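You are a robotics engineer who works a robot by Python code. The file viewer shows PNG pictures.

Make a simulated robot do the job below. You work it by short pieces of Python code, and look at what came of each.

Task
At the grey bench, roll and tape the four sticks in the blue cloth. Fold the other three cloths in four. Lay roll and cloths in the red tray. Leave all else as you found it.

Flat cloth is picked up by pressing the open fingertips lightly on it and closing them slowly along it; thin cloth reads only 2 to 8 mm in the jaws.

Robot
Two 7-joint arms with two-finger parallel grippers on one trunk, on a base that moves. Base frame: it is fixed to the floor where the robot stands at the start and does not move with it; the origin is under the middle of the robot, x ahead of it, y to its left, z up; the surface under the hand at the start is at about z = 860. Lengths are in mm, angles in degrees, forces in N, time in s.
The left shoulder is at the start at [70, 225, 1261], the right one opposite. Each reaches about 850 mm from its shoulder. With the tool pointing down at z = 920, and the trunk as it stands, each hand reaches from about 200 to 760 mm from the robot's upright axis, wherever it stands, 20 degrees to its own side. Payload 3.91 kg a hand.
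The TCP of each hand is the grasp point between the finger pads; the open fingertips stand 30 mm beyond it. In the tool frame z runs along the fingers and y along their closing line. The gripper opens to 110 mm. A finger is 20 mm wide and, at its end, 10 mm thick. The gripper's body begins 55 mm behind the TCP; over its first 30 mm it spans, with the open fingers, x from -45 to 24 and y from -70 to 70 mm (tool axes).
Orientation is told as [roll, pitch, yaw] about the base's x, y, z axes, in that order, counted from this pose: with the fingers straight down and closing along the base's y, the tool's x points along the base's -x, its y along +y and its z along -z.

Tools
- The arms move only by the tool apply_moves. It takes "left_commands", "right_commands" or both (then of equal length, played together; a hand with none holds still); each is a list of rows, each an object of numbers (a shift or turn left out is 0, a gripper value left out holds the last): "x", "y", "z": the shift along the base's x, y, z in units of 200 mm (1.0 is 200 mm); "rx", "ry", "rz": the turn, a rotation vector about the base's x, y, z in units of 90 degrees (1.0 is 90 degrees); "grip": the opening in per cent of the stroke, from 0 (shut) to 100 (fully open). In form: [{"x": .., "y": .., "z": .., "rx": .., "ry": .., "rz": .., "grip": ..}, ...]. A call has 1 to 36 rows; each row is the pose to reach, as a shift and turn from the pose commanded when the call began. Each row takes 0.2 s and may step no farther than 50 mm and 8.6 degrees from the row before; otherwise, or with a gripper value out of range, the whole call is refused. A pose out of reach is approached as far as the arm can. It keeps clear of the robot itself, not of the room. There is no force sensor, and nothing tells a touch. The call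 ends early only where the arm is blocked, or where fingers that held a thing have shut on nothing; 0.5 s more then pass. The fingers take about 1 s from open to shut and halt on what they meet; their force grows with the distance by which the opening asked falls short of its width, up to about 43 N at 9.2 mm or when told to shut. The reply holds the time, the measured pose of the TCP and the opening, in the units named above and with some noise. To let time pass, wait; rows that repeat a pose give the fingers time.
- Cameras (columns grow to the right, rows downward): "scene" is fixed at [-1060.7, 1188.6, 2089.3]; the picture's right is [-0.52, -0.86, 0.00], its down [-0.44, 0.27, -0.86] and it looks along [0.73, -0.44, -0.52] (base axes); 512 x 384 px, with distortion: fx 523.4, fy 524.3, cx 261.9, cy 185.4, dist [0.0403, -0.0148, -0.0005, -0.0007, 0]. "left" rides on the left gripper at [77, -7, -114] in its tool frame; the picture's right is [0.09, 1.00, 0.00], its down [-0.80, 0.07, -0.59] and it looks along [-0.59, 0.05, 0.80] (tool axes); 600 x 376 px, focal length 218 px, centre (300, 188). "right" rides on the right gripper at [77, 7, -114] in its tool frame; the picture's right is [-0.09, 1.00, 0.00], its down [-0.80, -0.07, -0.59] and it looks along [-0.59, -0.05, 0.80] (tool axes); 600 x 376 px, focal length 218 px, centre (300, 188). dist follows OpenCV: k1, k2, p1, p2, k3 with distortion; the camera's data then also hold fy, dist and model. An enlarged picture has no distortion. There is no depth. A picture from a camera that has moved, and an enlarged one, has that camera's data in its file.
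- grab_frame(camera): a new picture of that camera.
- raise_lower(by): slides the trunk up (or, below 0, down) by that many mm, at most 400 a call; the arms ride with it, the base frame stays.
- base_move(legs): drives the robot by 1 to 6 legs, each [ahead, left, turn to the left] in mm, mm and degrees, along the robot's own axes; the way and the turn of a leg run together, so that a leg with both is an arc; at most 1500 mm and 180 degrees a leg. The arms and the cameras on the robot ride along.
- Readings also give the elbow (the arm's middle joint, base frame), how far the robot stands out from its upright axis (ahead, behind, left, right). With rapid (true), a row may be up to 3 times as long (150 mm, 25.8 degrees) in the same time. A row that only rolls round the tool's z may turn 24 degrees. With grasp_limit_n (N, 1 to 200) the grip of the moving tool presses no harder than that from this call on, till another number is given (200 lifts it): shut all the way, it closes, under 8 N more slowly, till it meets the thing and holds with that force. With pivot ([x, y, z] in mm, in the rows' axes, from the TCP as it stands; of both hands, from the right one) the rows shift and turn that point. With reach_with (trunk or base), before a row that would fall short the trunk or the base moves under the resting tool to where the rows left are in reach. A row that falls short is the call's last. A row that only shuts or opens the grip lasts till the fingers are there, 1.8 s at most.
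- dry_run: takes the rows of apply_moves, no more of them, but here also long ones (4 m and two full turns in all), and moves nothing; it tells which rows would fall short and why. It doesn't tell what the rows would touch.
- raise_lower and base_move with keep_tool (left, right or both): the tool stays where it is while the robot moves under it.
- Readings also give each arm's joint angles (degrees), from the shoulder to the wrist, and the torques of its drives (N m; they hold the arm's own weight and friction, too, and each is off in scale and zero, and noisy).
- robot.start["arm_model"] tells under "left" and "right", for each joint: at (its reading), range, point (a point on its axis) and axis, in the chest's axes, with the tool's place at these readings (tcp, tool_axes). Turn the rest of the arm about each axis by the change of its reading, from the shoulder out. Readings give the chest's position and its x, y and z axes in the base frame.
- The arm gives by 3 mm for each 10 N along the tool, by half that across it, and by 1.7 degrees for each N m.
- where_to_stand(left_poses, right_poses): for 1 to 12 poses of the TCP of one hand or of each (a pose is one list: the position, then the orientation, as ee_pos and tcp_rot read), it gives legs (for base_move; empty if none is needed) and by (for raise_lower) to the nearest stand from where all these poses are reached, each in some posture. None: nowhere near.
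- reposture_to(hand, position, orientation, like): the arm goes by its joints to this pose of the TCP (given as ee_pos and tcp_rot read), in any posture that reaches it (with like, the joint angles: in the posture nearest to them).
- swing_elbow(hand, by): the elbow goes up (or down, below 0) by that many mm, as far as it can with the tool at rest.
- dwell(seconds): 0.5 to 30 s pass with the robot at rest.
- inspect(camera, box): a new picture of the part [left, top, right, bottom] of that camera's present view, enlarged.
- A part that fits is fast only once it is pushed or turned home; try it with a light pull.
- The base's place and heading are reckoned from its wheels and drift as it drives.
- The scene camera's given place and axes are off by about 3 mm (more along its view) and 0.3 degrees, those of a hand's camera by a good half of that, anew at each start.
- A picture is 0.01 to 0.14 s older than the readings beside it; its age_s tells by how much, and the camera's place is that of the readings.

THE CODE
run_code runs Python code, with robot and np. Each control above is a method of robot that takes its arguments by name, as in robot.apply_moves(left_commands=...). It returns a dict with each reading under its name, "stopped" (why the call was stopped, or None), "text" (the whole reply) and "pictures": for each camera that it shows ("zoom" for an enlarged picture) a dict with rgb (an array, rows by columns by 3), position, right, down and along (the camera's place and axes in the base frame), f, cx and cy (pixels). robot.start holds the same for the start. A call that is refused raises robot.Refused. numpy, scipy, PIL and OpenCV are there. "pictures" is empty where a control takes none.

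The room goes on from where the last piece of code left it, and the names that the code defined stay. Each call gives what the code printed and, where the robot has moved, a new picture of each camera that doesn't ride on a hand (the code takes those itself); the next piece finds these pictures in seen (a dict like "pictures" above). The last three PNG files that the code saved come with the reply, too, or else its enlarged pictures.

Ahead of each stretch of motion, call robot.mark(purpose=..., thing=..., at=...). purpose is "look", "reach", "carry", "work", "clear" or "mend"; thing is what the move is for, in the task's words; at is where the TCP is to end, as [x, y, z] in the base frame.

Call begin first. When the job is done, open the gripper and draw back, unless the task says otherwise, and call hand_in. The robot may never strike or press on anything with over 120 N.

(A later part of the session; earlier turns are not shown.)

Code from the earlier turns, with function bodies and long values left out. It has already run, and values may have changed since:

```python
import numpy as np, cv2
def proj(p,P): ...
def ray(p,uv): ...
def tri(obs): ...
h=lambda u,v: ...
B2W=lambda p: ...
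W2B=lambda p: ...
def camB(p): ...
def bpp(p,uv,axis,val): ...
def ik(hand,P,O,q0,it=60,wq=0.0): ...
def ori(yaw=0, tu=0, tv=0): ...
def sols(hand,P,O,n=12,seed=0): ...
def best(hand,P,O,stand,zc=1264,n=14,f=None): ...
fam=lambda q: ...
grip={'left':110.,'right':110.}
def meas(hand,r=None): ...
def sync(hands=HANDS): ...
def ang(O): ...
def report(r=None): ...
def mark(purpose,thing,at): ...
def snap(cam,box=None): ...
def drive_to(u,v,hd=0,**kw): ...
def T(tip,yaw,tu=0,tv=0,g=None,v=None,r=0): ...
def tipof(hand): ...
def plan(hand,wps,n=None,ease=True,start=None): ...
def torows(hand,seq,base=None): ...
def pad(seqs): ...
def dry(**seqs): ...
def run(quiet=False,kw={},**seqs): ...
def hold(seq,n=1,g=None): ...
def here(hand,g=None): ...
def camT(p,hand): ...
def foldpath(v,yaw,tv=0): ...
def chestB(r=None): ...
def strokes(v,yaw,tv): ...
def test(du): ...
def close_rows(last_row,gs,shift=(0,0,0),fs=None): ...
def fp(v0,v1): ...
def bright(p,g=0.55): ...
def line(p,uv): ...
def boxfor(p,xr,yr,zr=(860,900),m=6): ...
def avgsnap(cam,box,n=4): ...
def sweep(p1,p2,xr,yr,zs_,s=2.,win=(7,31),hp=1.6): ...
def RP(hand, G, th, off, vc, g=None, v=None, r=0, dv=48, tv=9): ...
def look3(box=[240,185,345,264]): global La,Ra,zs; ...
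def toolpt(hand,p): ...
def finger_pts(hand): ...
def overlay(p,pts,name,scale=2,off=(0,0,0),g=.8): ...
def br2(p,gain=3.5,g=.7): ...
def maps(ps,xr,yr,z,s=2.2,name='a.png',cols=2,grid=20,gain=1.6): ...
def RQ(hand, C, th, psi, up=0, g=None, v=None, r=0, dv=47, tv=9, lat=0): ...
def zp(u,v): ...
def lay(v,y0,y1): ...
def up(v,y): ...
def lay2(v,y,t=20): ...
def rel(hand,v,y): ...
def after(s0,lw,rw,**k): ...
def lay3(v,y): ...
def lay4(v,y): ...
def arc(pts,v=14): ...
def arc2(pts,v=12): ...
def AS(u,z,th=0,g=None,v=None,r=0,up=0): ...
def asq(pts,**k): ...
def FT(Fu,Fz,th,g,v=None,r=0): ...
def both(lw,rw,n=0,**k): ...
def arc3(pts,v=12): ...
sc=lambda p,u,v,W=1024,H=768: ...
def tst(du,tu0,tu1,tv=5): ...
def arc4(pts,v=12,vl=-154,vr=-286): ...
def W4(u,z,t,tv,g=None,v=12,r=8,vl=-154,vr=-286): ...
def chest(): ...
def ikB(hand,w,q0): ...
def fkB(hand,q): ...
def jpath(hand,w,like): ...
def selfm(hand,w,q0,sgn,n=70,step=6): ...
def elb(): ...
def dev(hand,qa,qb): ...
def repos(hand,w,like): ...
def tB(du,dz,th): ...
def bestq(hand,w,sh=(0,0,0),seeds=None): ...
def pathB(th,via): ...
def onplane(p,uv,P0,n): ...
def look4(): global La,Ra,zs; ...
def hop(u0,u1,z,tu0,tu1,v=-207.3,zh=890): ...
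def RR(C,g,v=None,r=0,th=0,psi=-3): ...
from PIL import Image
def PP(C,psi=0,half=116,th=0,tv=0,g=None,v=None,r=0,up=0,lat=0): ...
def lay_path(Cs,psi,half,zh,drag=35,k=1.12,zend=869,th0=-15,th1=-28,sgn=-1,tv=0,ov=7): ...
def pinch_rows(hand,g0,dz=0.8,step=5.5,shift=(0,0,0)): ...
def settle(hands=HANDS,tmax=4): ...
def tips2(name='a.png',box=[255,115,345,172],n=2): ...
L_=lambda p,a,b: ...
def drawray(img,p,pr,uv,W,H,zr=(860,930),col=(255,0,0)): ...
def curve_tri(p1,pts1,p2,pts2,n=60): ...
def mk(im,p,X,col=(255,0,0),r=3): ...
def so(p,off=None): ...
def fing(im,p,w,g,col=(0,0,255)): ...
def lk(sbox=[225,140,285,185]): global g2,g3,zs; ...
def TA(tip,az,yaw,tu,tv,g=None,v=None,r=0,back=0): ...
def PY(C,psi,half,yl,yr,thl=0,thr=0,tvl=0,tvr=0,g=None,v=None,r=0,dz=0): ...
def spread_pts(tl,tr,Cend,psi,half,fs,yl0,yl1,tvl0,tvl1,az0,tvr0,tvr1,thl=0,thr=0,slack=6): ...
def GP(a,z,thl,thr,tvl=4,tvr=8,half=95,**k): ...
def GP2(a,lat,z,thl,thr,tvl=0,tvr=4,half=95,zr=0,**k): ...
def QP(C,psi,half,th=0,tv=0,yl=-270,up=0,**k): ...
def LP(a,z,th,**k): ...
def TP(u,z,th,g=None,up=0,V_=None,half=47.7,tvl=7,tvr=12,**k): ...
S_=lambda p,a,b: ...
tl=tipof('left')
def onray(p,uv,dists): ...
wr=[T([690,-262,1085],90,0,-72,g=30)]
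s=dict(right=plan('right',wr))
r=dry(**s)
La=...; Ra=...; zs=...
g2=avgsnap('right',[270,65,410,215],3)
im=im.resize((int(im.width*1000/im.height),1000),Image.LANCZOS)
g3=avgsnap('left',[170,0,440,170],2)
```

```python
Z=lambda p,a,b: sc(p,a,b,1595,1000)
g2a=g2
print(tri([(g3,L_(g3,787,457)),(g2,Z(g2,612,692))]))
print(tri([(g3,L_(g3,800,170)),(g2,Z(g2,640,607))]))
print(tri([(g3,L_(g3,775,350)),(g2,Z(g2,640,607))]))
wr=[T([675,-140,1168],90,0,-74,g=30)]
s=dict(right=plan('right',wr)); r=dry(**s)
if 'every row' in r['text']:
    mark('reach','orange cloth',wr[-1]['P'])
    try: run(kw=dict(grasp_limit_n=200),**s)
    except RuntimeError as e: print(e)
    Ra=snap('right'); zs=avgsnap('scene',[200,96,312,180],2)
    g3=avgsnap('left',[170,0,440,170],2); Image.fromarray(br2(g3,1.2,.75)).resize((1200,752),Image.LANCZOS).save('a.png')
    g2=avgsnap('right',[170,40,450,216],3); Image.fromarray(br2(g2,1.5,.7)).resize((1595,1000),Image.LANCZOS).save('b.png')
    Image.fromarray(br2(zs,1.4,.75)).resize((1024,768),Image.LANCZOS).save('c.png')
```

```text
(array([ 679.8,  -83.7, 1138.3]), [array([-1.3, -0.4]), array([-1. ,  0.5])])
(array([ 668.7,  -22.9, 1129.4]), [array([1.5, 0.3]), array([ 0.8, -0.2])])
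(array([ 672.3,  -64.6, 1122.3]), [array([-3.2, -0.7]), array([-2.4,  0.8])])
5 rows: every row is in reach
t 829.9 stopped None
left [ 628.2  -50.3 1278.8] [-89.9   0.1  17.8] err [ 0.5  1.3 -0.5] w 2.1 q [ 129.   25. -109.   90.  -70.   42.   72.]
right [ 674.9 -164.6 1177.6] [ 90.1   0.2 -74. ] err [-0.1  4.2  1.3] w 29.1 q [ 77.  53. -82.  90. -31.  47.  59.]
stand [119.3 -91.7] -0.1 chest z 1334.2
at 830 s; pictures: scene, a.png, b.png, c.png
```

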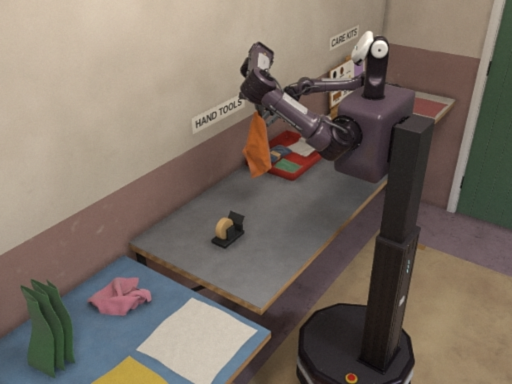

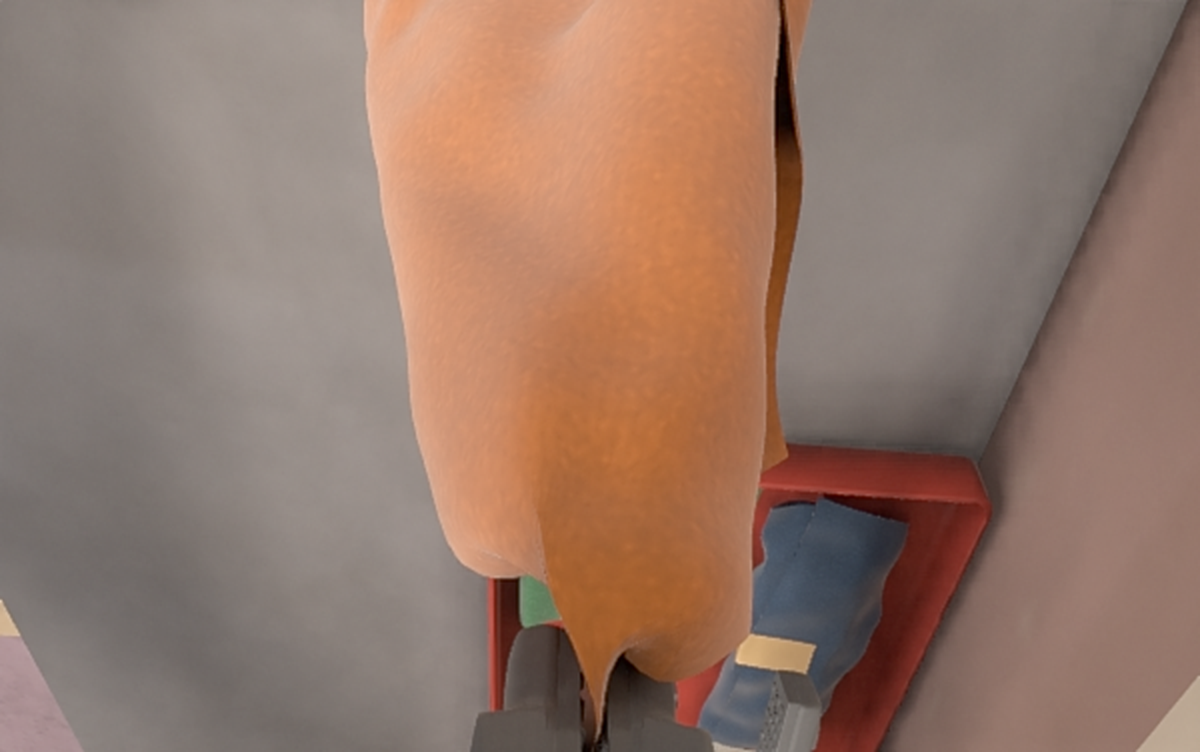

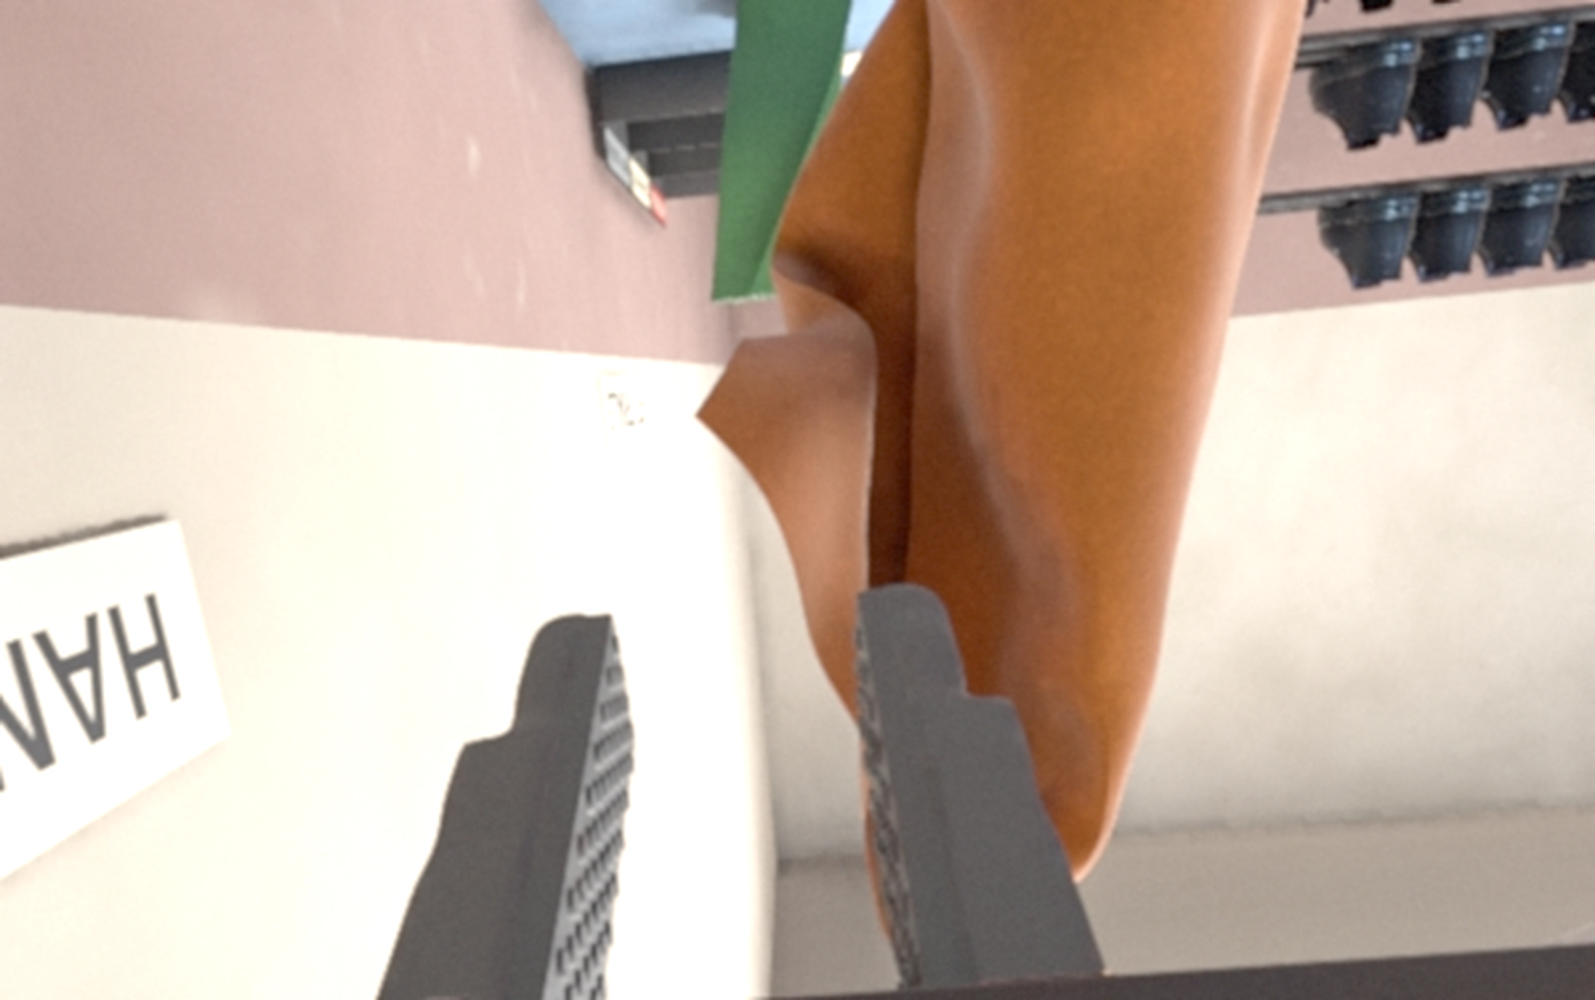

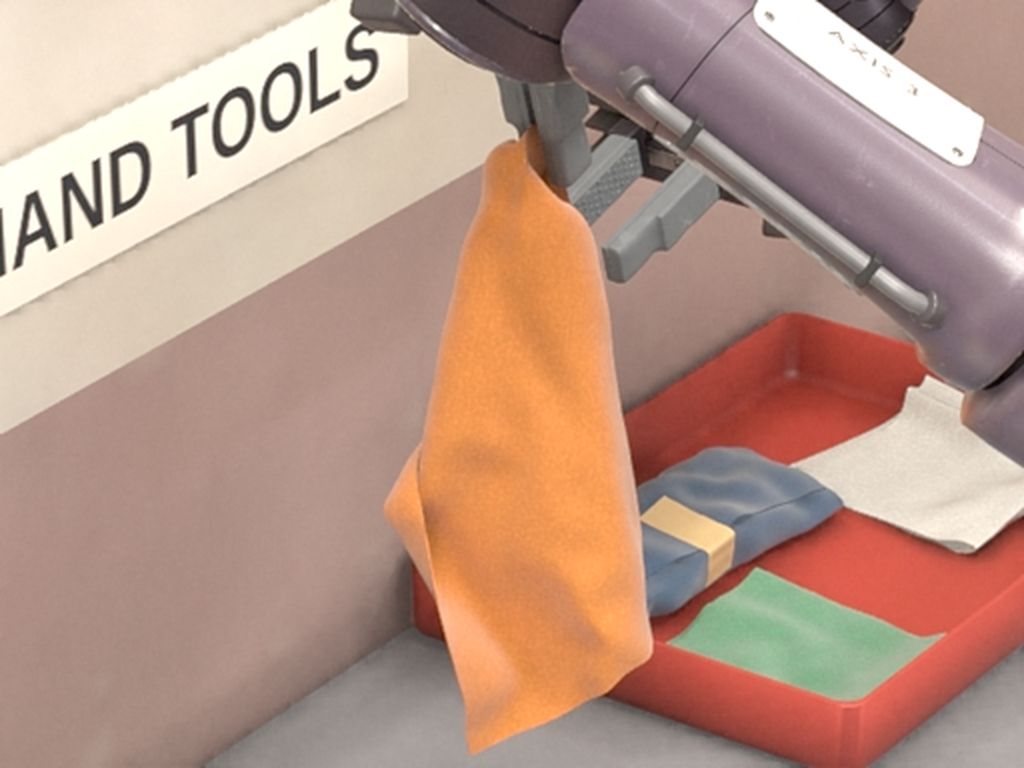

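```python
print('G',tri([(g2a,Z(g2a,612,692)),(g2,Z(g2,697,414))]))
print('G3',tri([(g2a,Z(g2a,612,692)),(g2,Z(g2,697,414)),(g3,L_(g3,789,458))]))
print('bend',tri([(g2a,Z(g2a,640,607)),(g2,Z(g2,744,338))]))
print('bend L',tri([(g3,L_(g3,803,170)),(g2,Z(g2,744,338))]))
print('fold',tri([(g2a,Z(g2a,648,505)),(g2,Z(g2,772,262))]))
for uv in [(740,455),(780,520),(800,590),(820,660),(855,720),(875,340),(868,500)]:
    print(uv,[bpp(g2,Z(g2,*uv),1,v).round() for v in (-90,-70,-50,-30)])
Image.fromarray(br2(Ra,1.3,.7)).resize((1200,752),Image.LANCZOS).save('b.png')
g4=avgsnap('left',[315,20,385,130],3); im=Image.fromarray(br2(g4,1.4,.7)); im.resize((1200,752),Image.LANCZOS).save('a.png')
```

```text
G (array([ 679.7,  -82.9, 1138.4]), [array([-0.8,  0.4]), array([ 1.1, -0.5])])
G3 (array([ 680.1,  -83.3, 1138.6]), [array([-1.5,  0.7]), array([-0.1, -0.1]), array([-1.9, -0.7])])
bend (array([ 671.1,  -41.9, 1126.4]), [array([-1.7,  0.6]), array([ 2.3, -0.8])])
bend L (array([ 671.1,  -23.8, 1125.8]), [array([3.5, 0.7]), array([ 2.7, -0.9])])
fold (array([ 664.4,   28.2, 1108.4]), [array([-1.4,  0.5]), array([ 1.7, -0.5])])
(740, 455) [array([ 674.,  -90., 1145.]), array([ 674.,  -70., 1146.]), array([ 675.,  -50., 1147.]), array([ 675.,  -30., 1148.])]
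(780, 520) [array([ 668.,  -90., 1156.]), array([ 668.,  -70., 1158.]), array([ 668.,  -50., 1160.]), array([ 668.,  -30., 1162.])]
(800, 590) [array([ 666.,  -90., 1167.]), array([ 665.,  -70., 1170.]), array([ 665.,  -50., 1174.]), array([ 665.,  -30., 1177.])]
(820, 660) [array([ 663.,  -90., 1179.]), array([ 663.,  -70., 1183.]), array([ 662.,  -50., 1188.]), array([ 662.,  -30., 1192.])]
(855, 720) [array([ 658.,  -90., 1190.]), array([ 657.,  -70., 1195.]), array([ 656.,  -50., 1201.]), array([ 655.,  -30., 1206.])]
(875, 340) [array([ 651.,  -90., 1130.]), array([ 650.,  -70., 1130.]), array([ 648.,  -50., 1129.]), array([ 647.,  -30., 1129.])]
(868, 500) [array([ 654.,  -90., 1154.]), array([ 652.,  -70., 1156.]), array([ 651.,  -50., 1158.]), array([ 650.,  -30., 1160.])]
at 830 s; pictures: b.png, a.png
```

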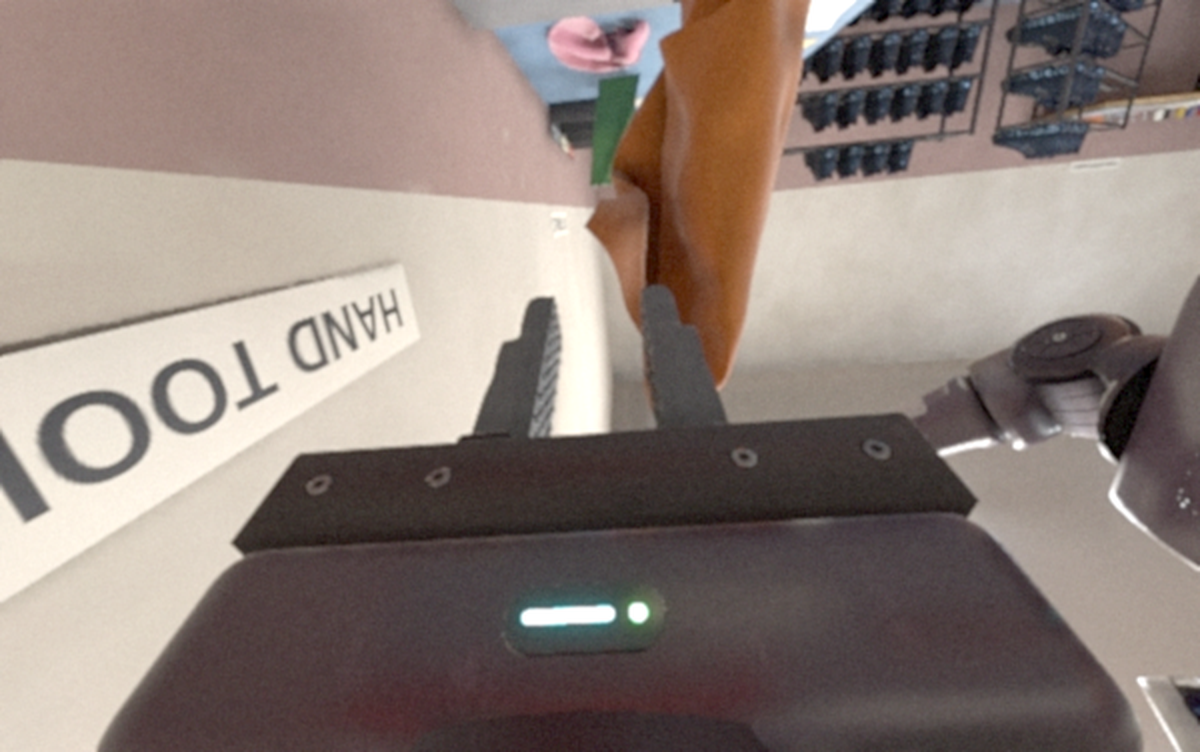

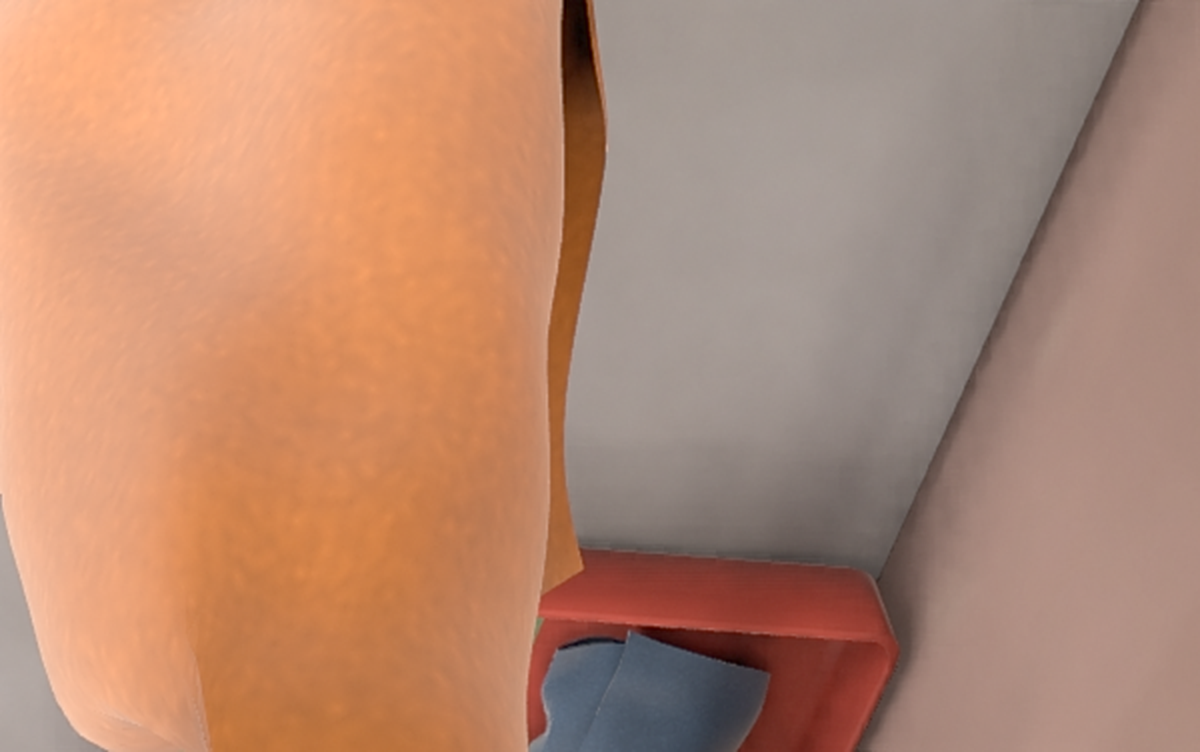

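```python
print('F',tri([(g2a,Z(g2a,752,332)),(Ra,h(660,45))]))
print(curve_tri(g4,[L_(g4,543,594)],g2,[Z(g2,697,414),Z(g2,740,455),Z(g2,780,520),Z(g2,800,590)]))
wr=[T([669,-102,1157],90,0,-75,g=27,v=30,r=15),T([668.5,-62.5,1146],90,0,-76,g=26,v=22)]
s=dict(right=plan('right',wr)); r=dry(**s)
if 'every row' in r['text']:
    mark('reach','orange cloth',wr[-1]['P'])
    try: run(kw=dict(grasp_limit_n=200),**s)
    except RuntimeError as e: print(e)
    Ra=snap('right'); zs=avgsnap('scene',[200,96,312,180],2)
    g3=avgsnap('left',[170,0,440,170],2); Image.fromarray(br2(g3,1.2,.75)).resize((1200,752),Image.LANCZOS).save('a.png')
    g2=avgsnap('right',[170,40,450,216],3); Image.fromarray(br2(g2,1.5,.7)).resize((1595,1000),Image.LANCZOS).save('b.png')
    Image.fromarray(br2(zs,1.4,.75)).resize((1024,768),Image.LANCZOS).save('c.png')
```

```text
F (array([ 638.2,  -41.9, 1060.6]), [array([0.1, 0.1]), array([-0.1,  0. ])])
[(array([ 673.8,  -84.2, 1145.3]), np.float64(0.1))]
5 rows: every row is in reach
t 831.3 stopped None
left [ 628.3  -50.  1278.9] [-89.9   0.1  17.8] err [ 0.5  1.6 -0.4] w 2.1 q [ 129.   25. -109.   90.  -70.   42.   72.]
right [ 668.3  -87.2 1154.5] [ 91.    1.1 -76.3] err [-0.2  4.4  1.2] w 26.1 q [ 71.  44. -81.  90. -26.  39.  60.]
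stand [119.3 -91.7] -0.1 chest z 1334.2
at 832 s; pictures: scene, a.png, b.png, c.png
```

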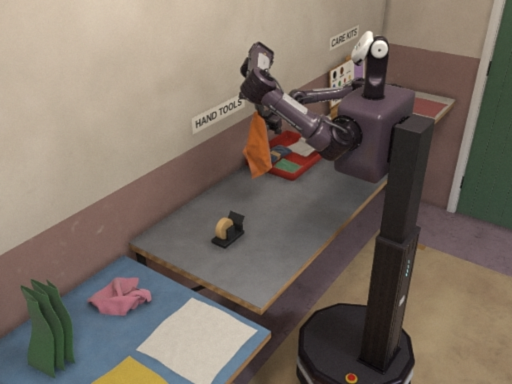

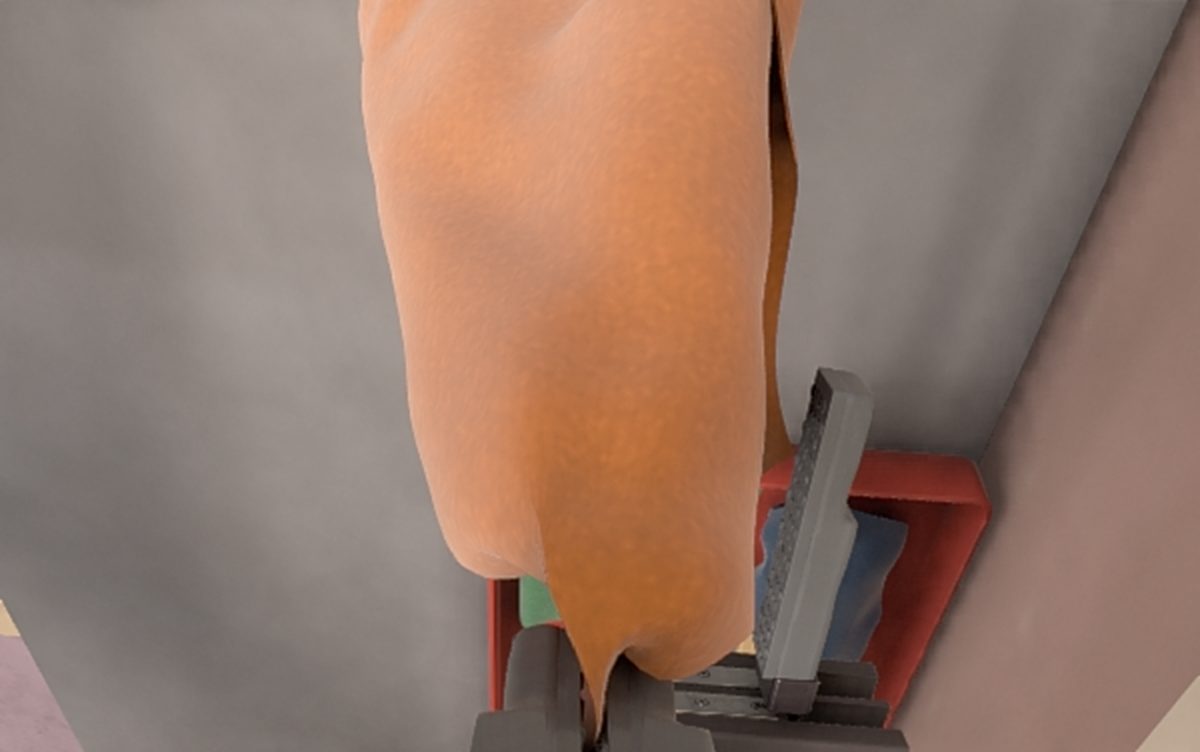

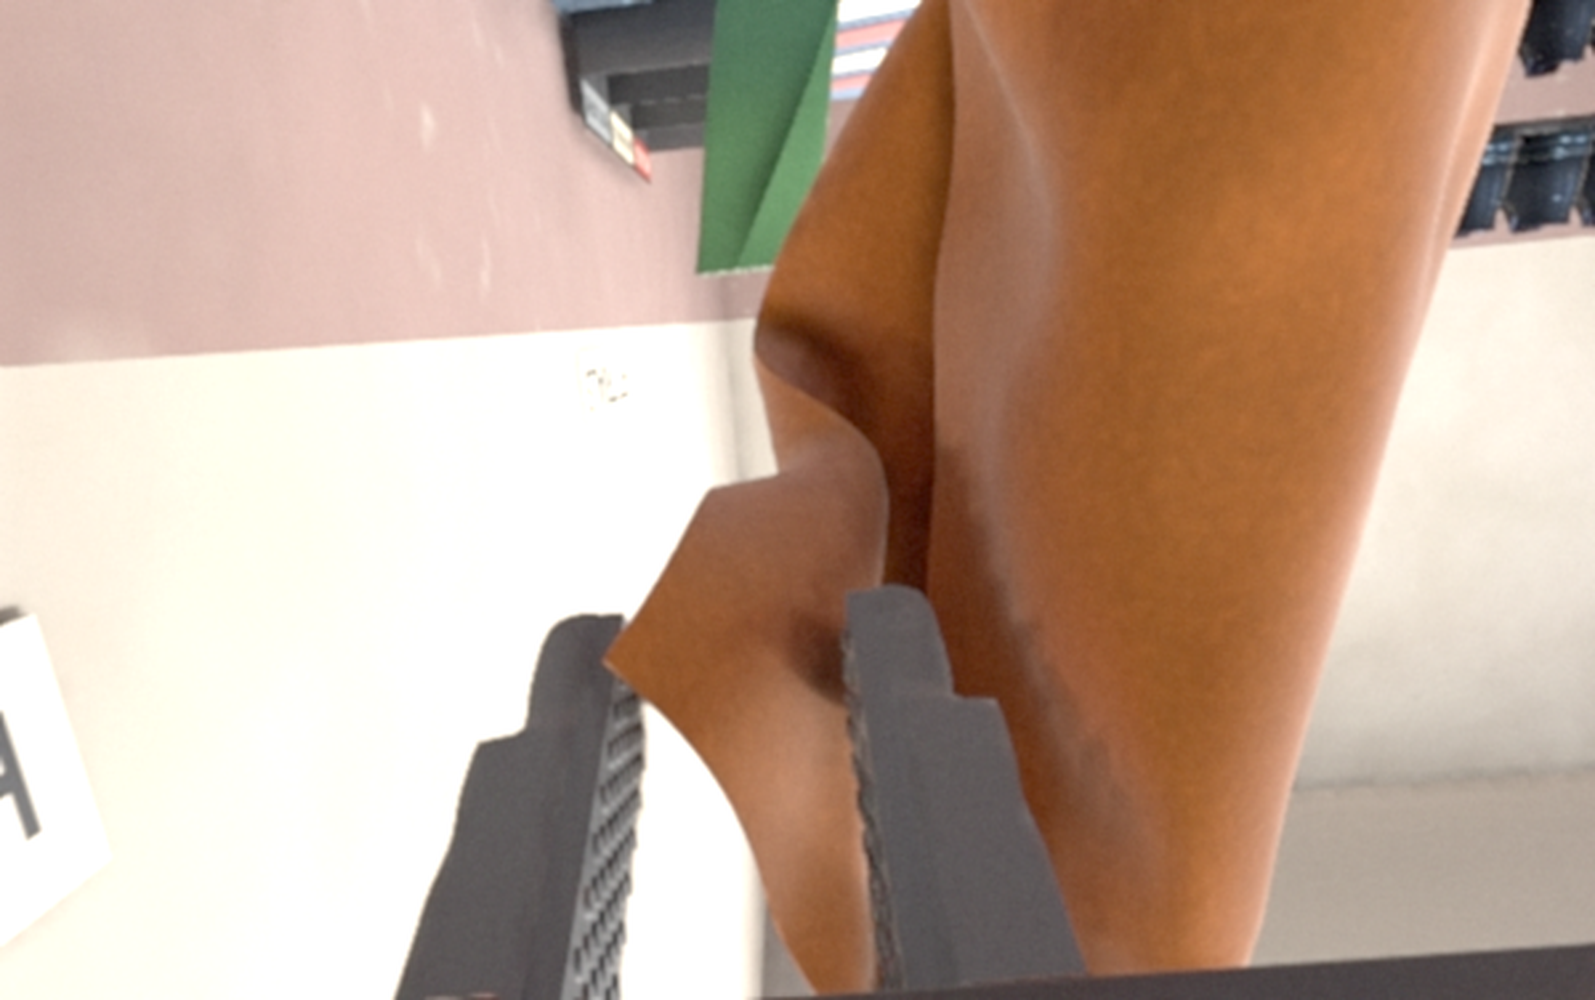

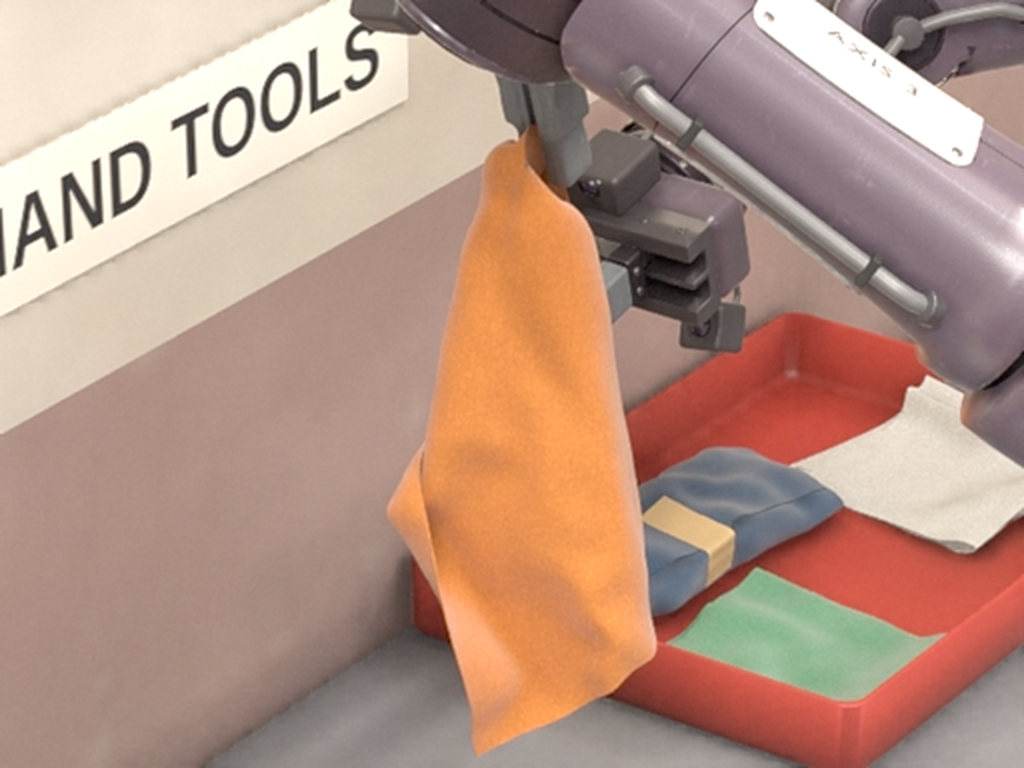

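```python
run(kw=dict(grasp_limit_n=26),right=here('right',12)+here('right',0))
settle(['right'])
Ra=snap('right'); zs=avgsnap('scene',[200,96,312,180],2)
g3=avgsnap('left',[170,0,440,170],2); Image.fromarray(br2(g3,1.2,.75)).resize((1200,752),Image.LANCZOS).save('a.png')
g2=avgsnap('right',[170,40,450,216],3); Image.fromarray(br2(g2,1.5,.7)).resize((1595,1000),Image.LANCZOS).save('b.png')
Image.fromarray(br2(zs,1.4,.75)).resize((1024,768),Image.LANCZOS).save('c.png')
print(tipof('left'),tipof('right'),np.linalg.norm(tipof('left')-tipof('right')))
```

```text
t 833.5 stopped None
left [ 628.1  -50.  1278.9] [-89.9   0.1  17.8] err [ 0.4  1.6 -0.4] w 2.1 q [ 129.   25. -109.   90.  -70.   42.   72.]
right [ 668.2  -88.1 1155.2] [ 90.6   0.6 -75.9] err [-0.3  3.5  1.9] w 1.8 q [ 72.  44. -81.  90. -27.  39.  60.]
stand [119.3 -91.7] -0.1 chest z 1334.2
[ 627.7  -60.7 1250.7] [ 668.5  -62.5 1146. ] 112.39529771659691
at 834 s; pictures: scene, a.png, b.png, c.png
```

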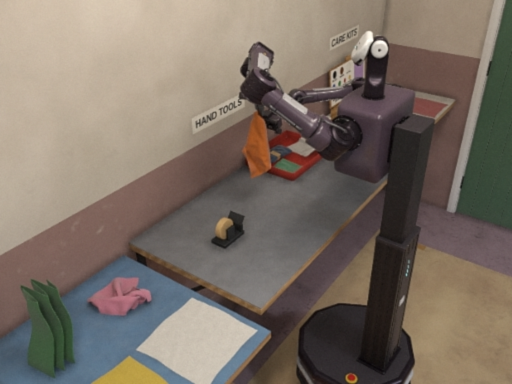

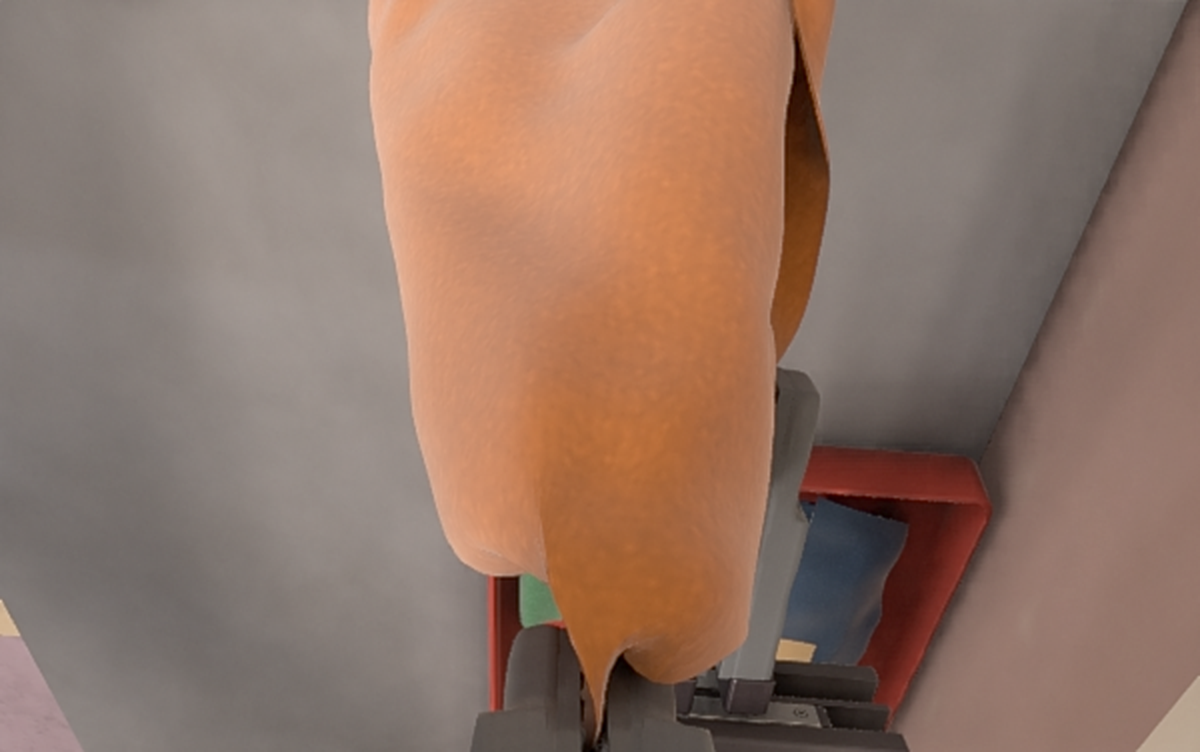

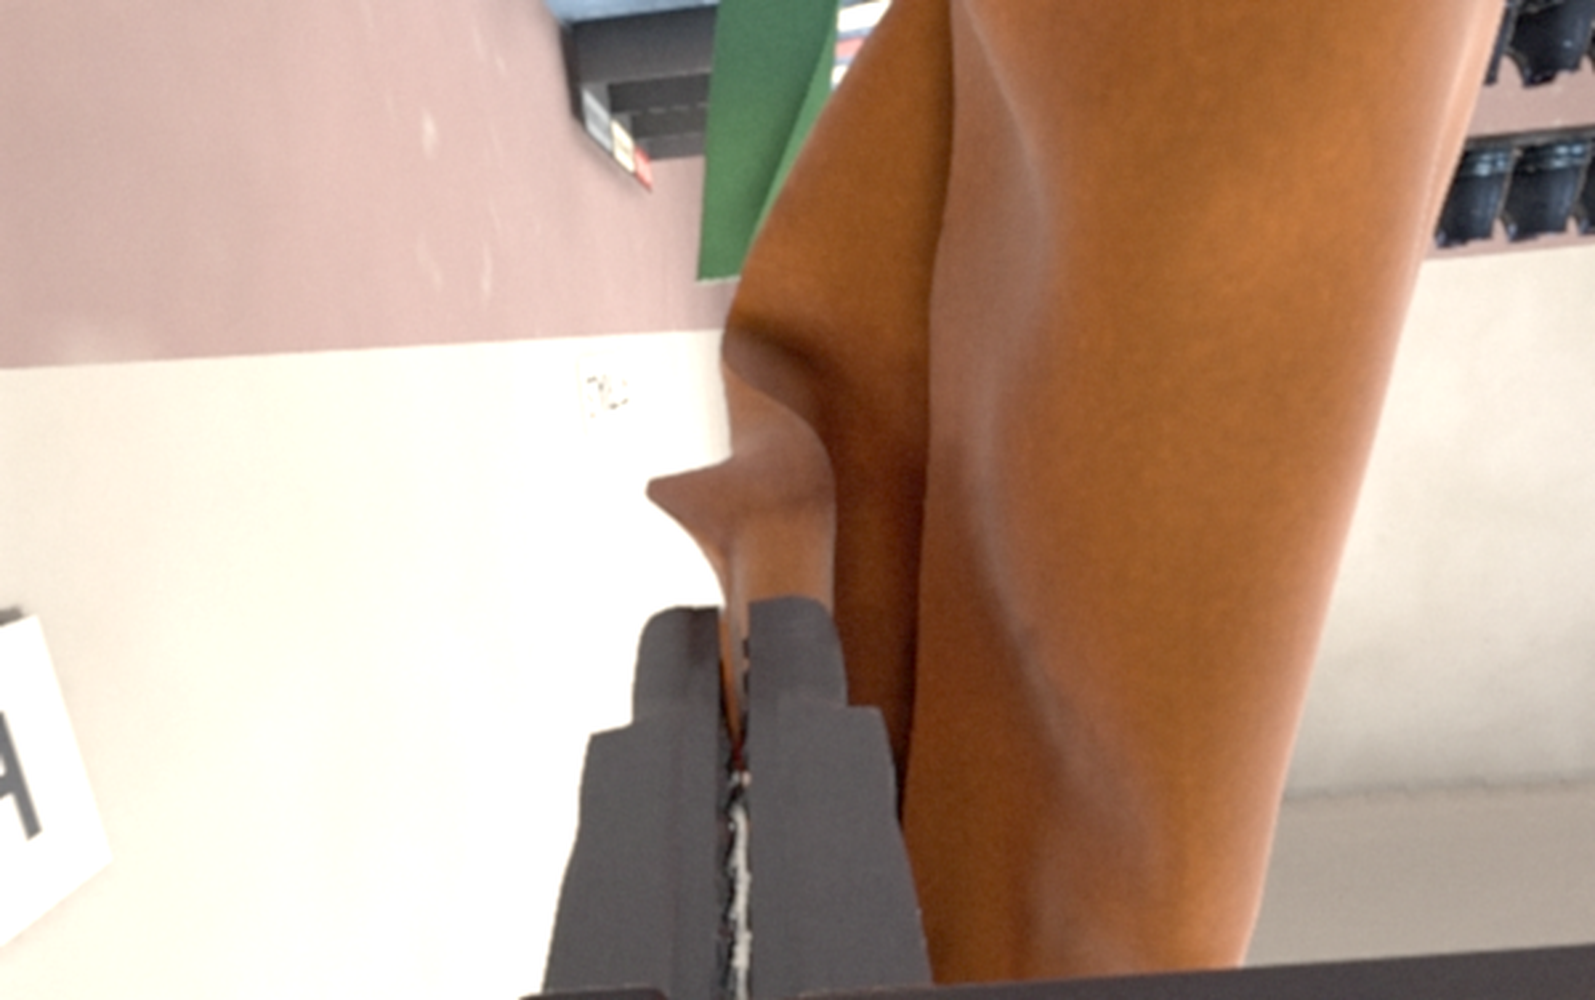

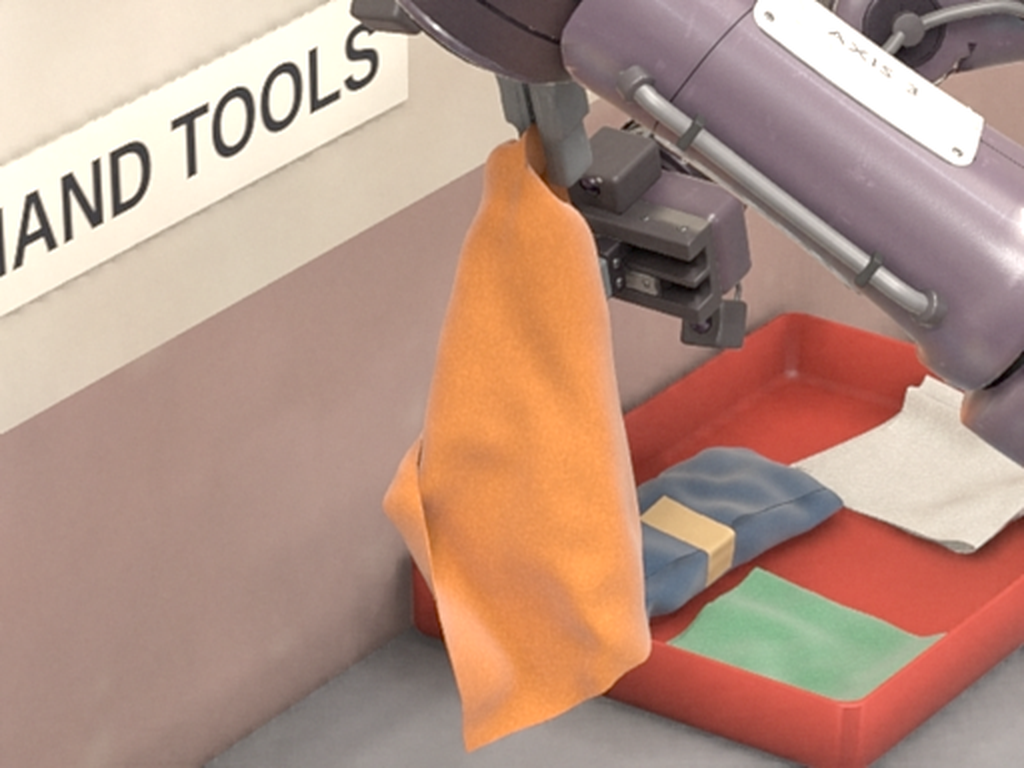

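```python
tl=tipof('left'); tr=tipof('right')
wl=[T([636,-18,1240],-90,0,26,v=30,r=30),T([652,14,1195],-90,0,38,v=30,r=25),T([660,12,1162],-90,0,48,v=25)]
wr=[T([672,-78,1160],90,0,-55,v=30,r=30),T([677,-86,1195],90,0,-30,v=30,r=25),T([680,-82,1222],90,0,-10,v=25)]
s=both(wl,wr)
print([round(np.linalg.norm((a[0]+30*a[1][:,2])-(b[0]+30*b[1][:,2]))) for a,b in zip(s['left'],s['right'])])
r=dry(**s)
if 'every row' in r['text']:
    mark('work','orange cloth',wr[-1]['P'])
    try: run(kw=dict(grasp_limit_n=26),**s)
    except RuntimeError as e: print(e)
    look3([200,96,312,180])
```

```text
[108, 104, 101, 97, 94, 95, 99, 103, 109, 113]
10 rows: every row is in reach
t 836.0 stopped None
left [ 659.9   34.7 1184.7] [-90.5  -0.4  49. ] err [-0.1  0.4  2.6] w 2.2 q [ 107.   54. -107.   95.  -44.   42.   59.]
right [ 679.2  -78.5 1251.5] [90.2 -0.1 -9.9] err [-0.8  8.7 -0. ] w 1.8 q [ 124.    4. -113.   66.  -76.   44.   62.]
stand [119.2 -91.6] -0.1 chest z 1334.2
at 838 s; pictures: scene, a.png, b.png, c.png
```

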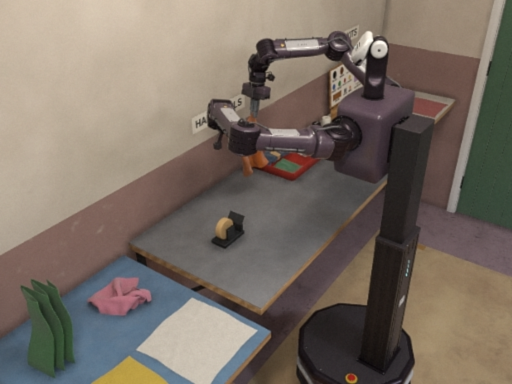

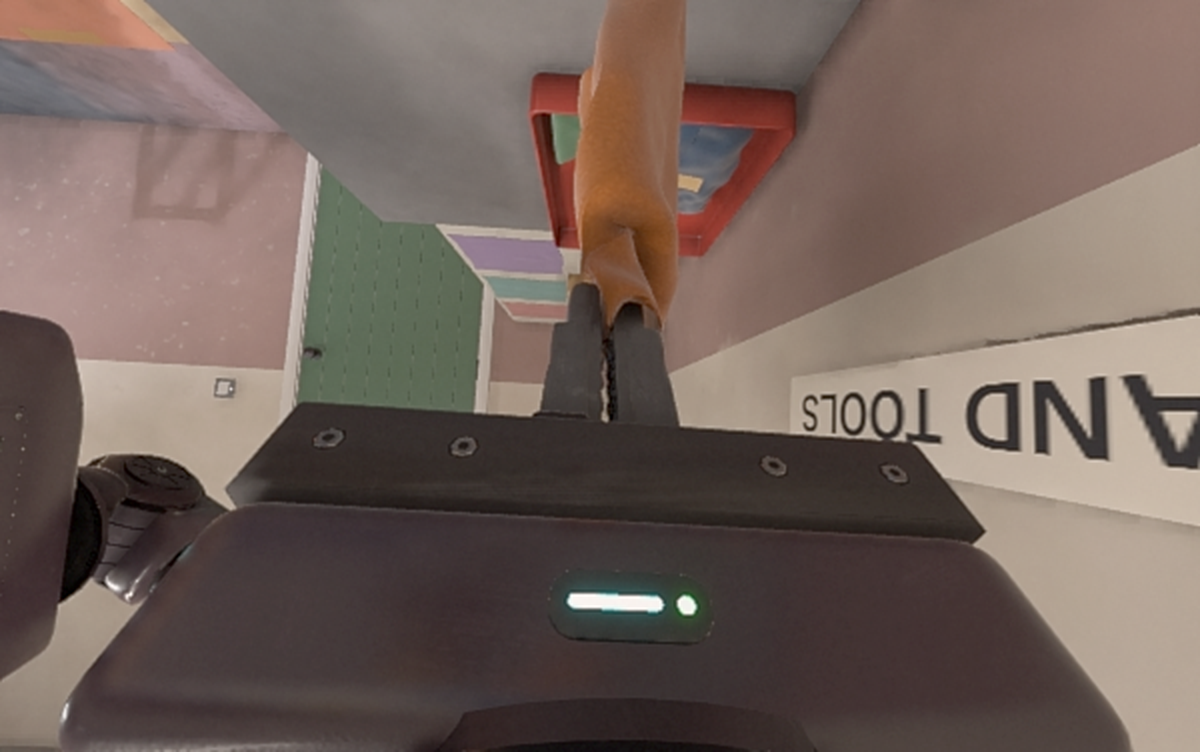

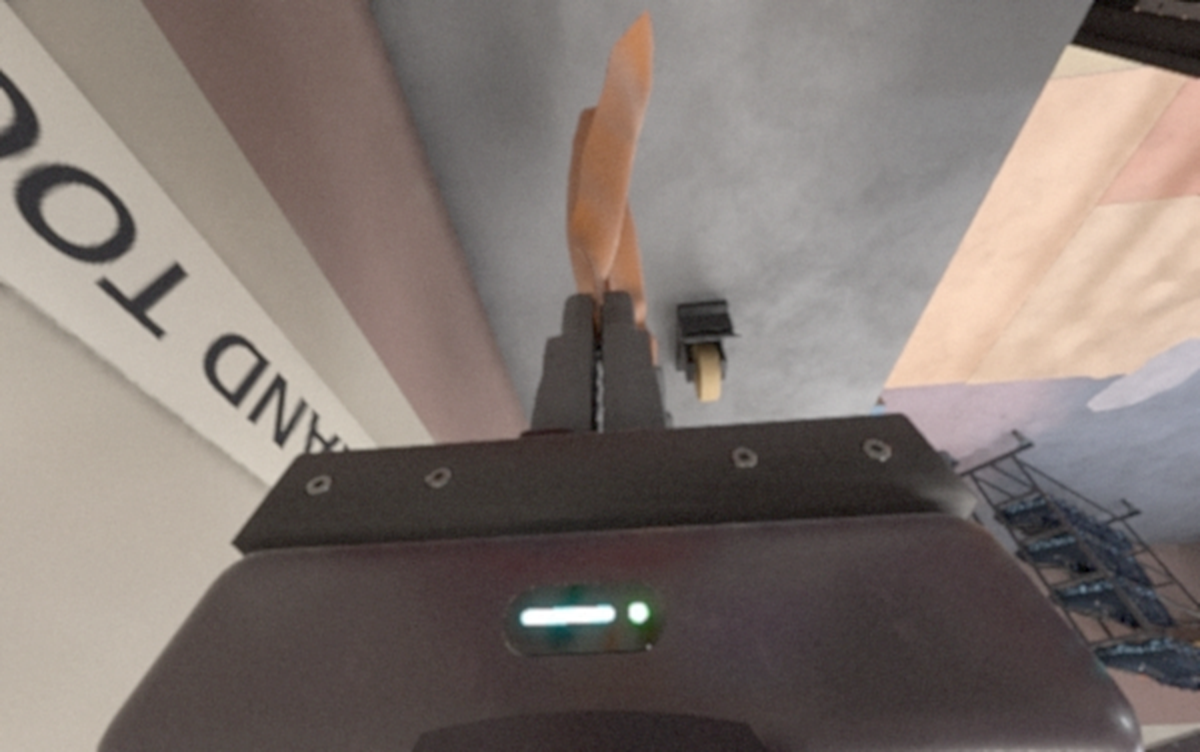

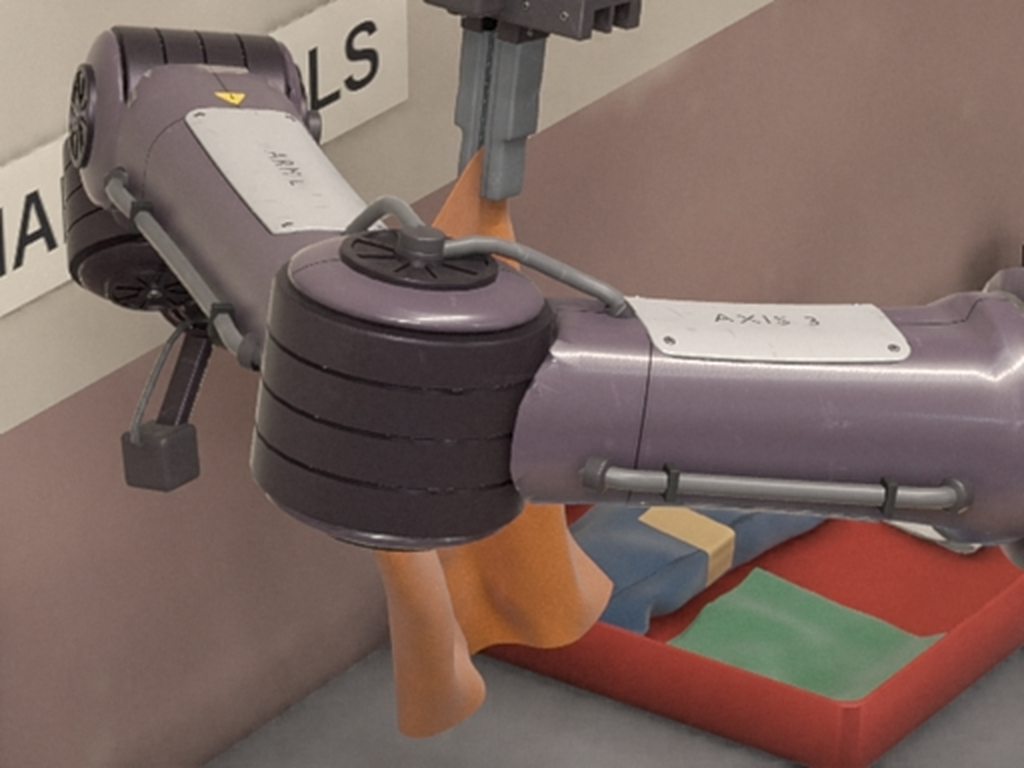

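```python
sync(); grip['left']=3.
print(tipof('left'),tipof('right'))
s0=here('left',32)
wl=[T([658,62,1172],-90,0,56,g=32,v=30,r=30),T([662,125,1110],-90,0,72,g=32)]
s=dict(left=s0+plan('left',wl,start=s0[-1])); r=dry(**s)
if 'every row' in r['text']:
    mark('clear','orange cloth',wl[-1]['P'])
    try: run(kw=dict(grasp_limit_n=200),**s)
    except RuntimeError as e: print(e)
    look3([200,96,312,180])
```

```text
[ 660.1   12.  1165. ] [ 679.2  -73.3 1221.9]
6 rows: every row is in reach
t 840.7 stopped None
left [ 662.5  153.9 1116. ] [-90.3   1.2  71. ] err [ 0.5  0.3 -3.3] w 32.2 q [  88.   64. -106.   79.  -30.   67.   46.]
right [ 679.9  -81.6 1253. ] [ 90.1  -0.2 -10.1] err [ 0.7 -3.1  1.5] w 1.8 q [ 124.    5. -113.   66.  -76.   44.   62.]
stand [119.3 -91.7] -0.1 chest z 1334.1
at 843 s; pictures: scene, a.png, b.png, c.png
```

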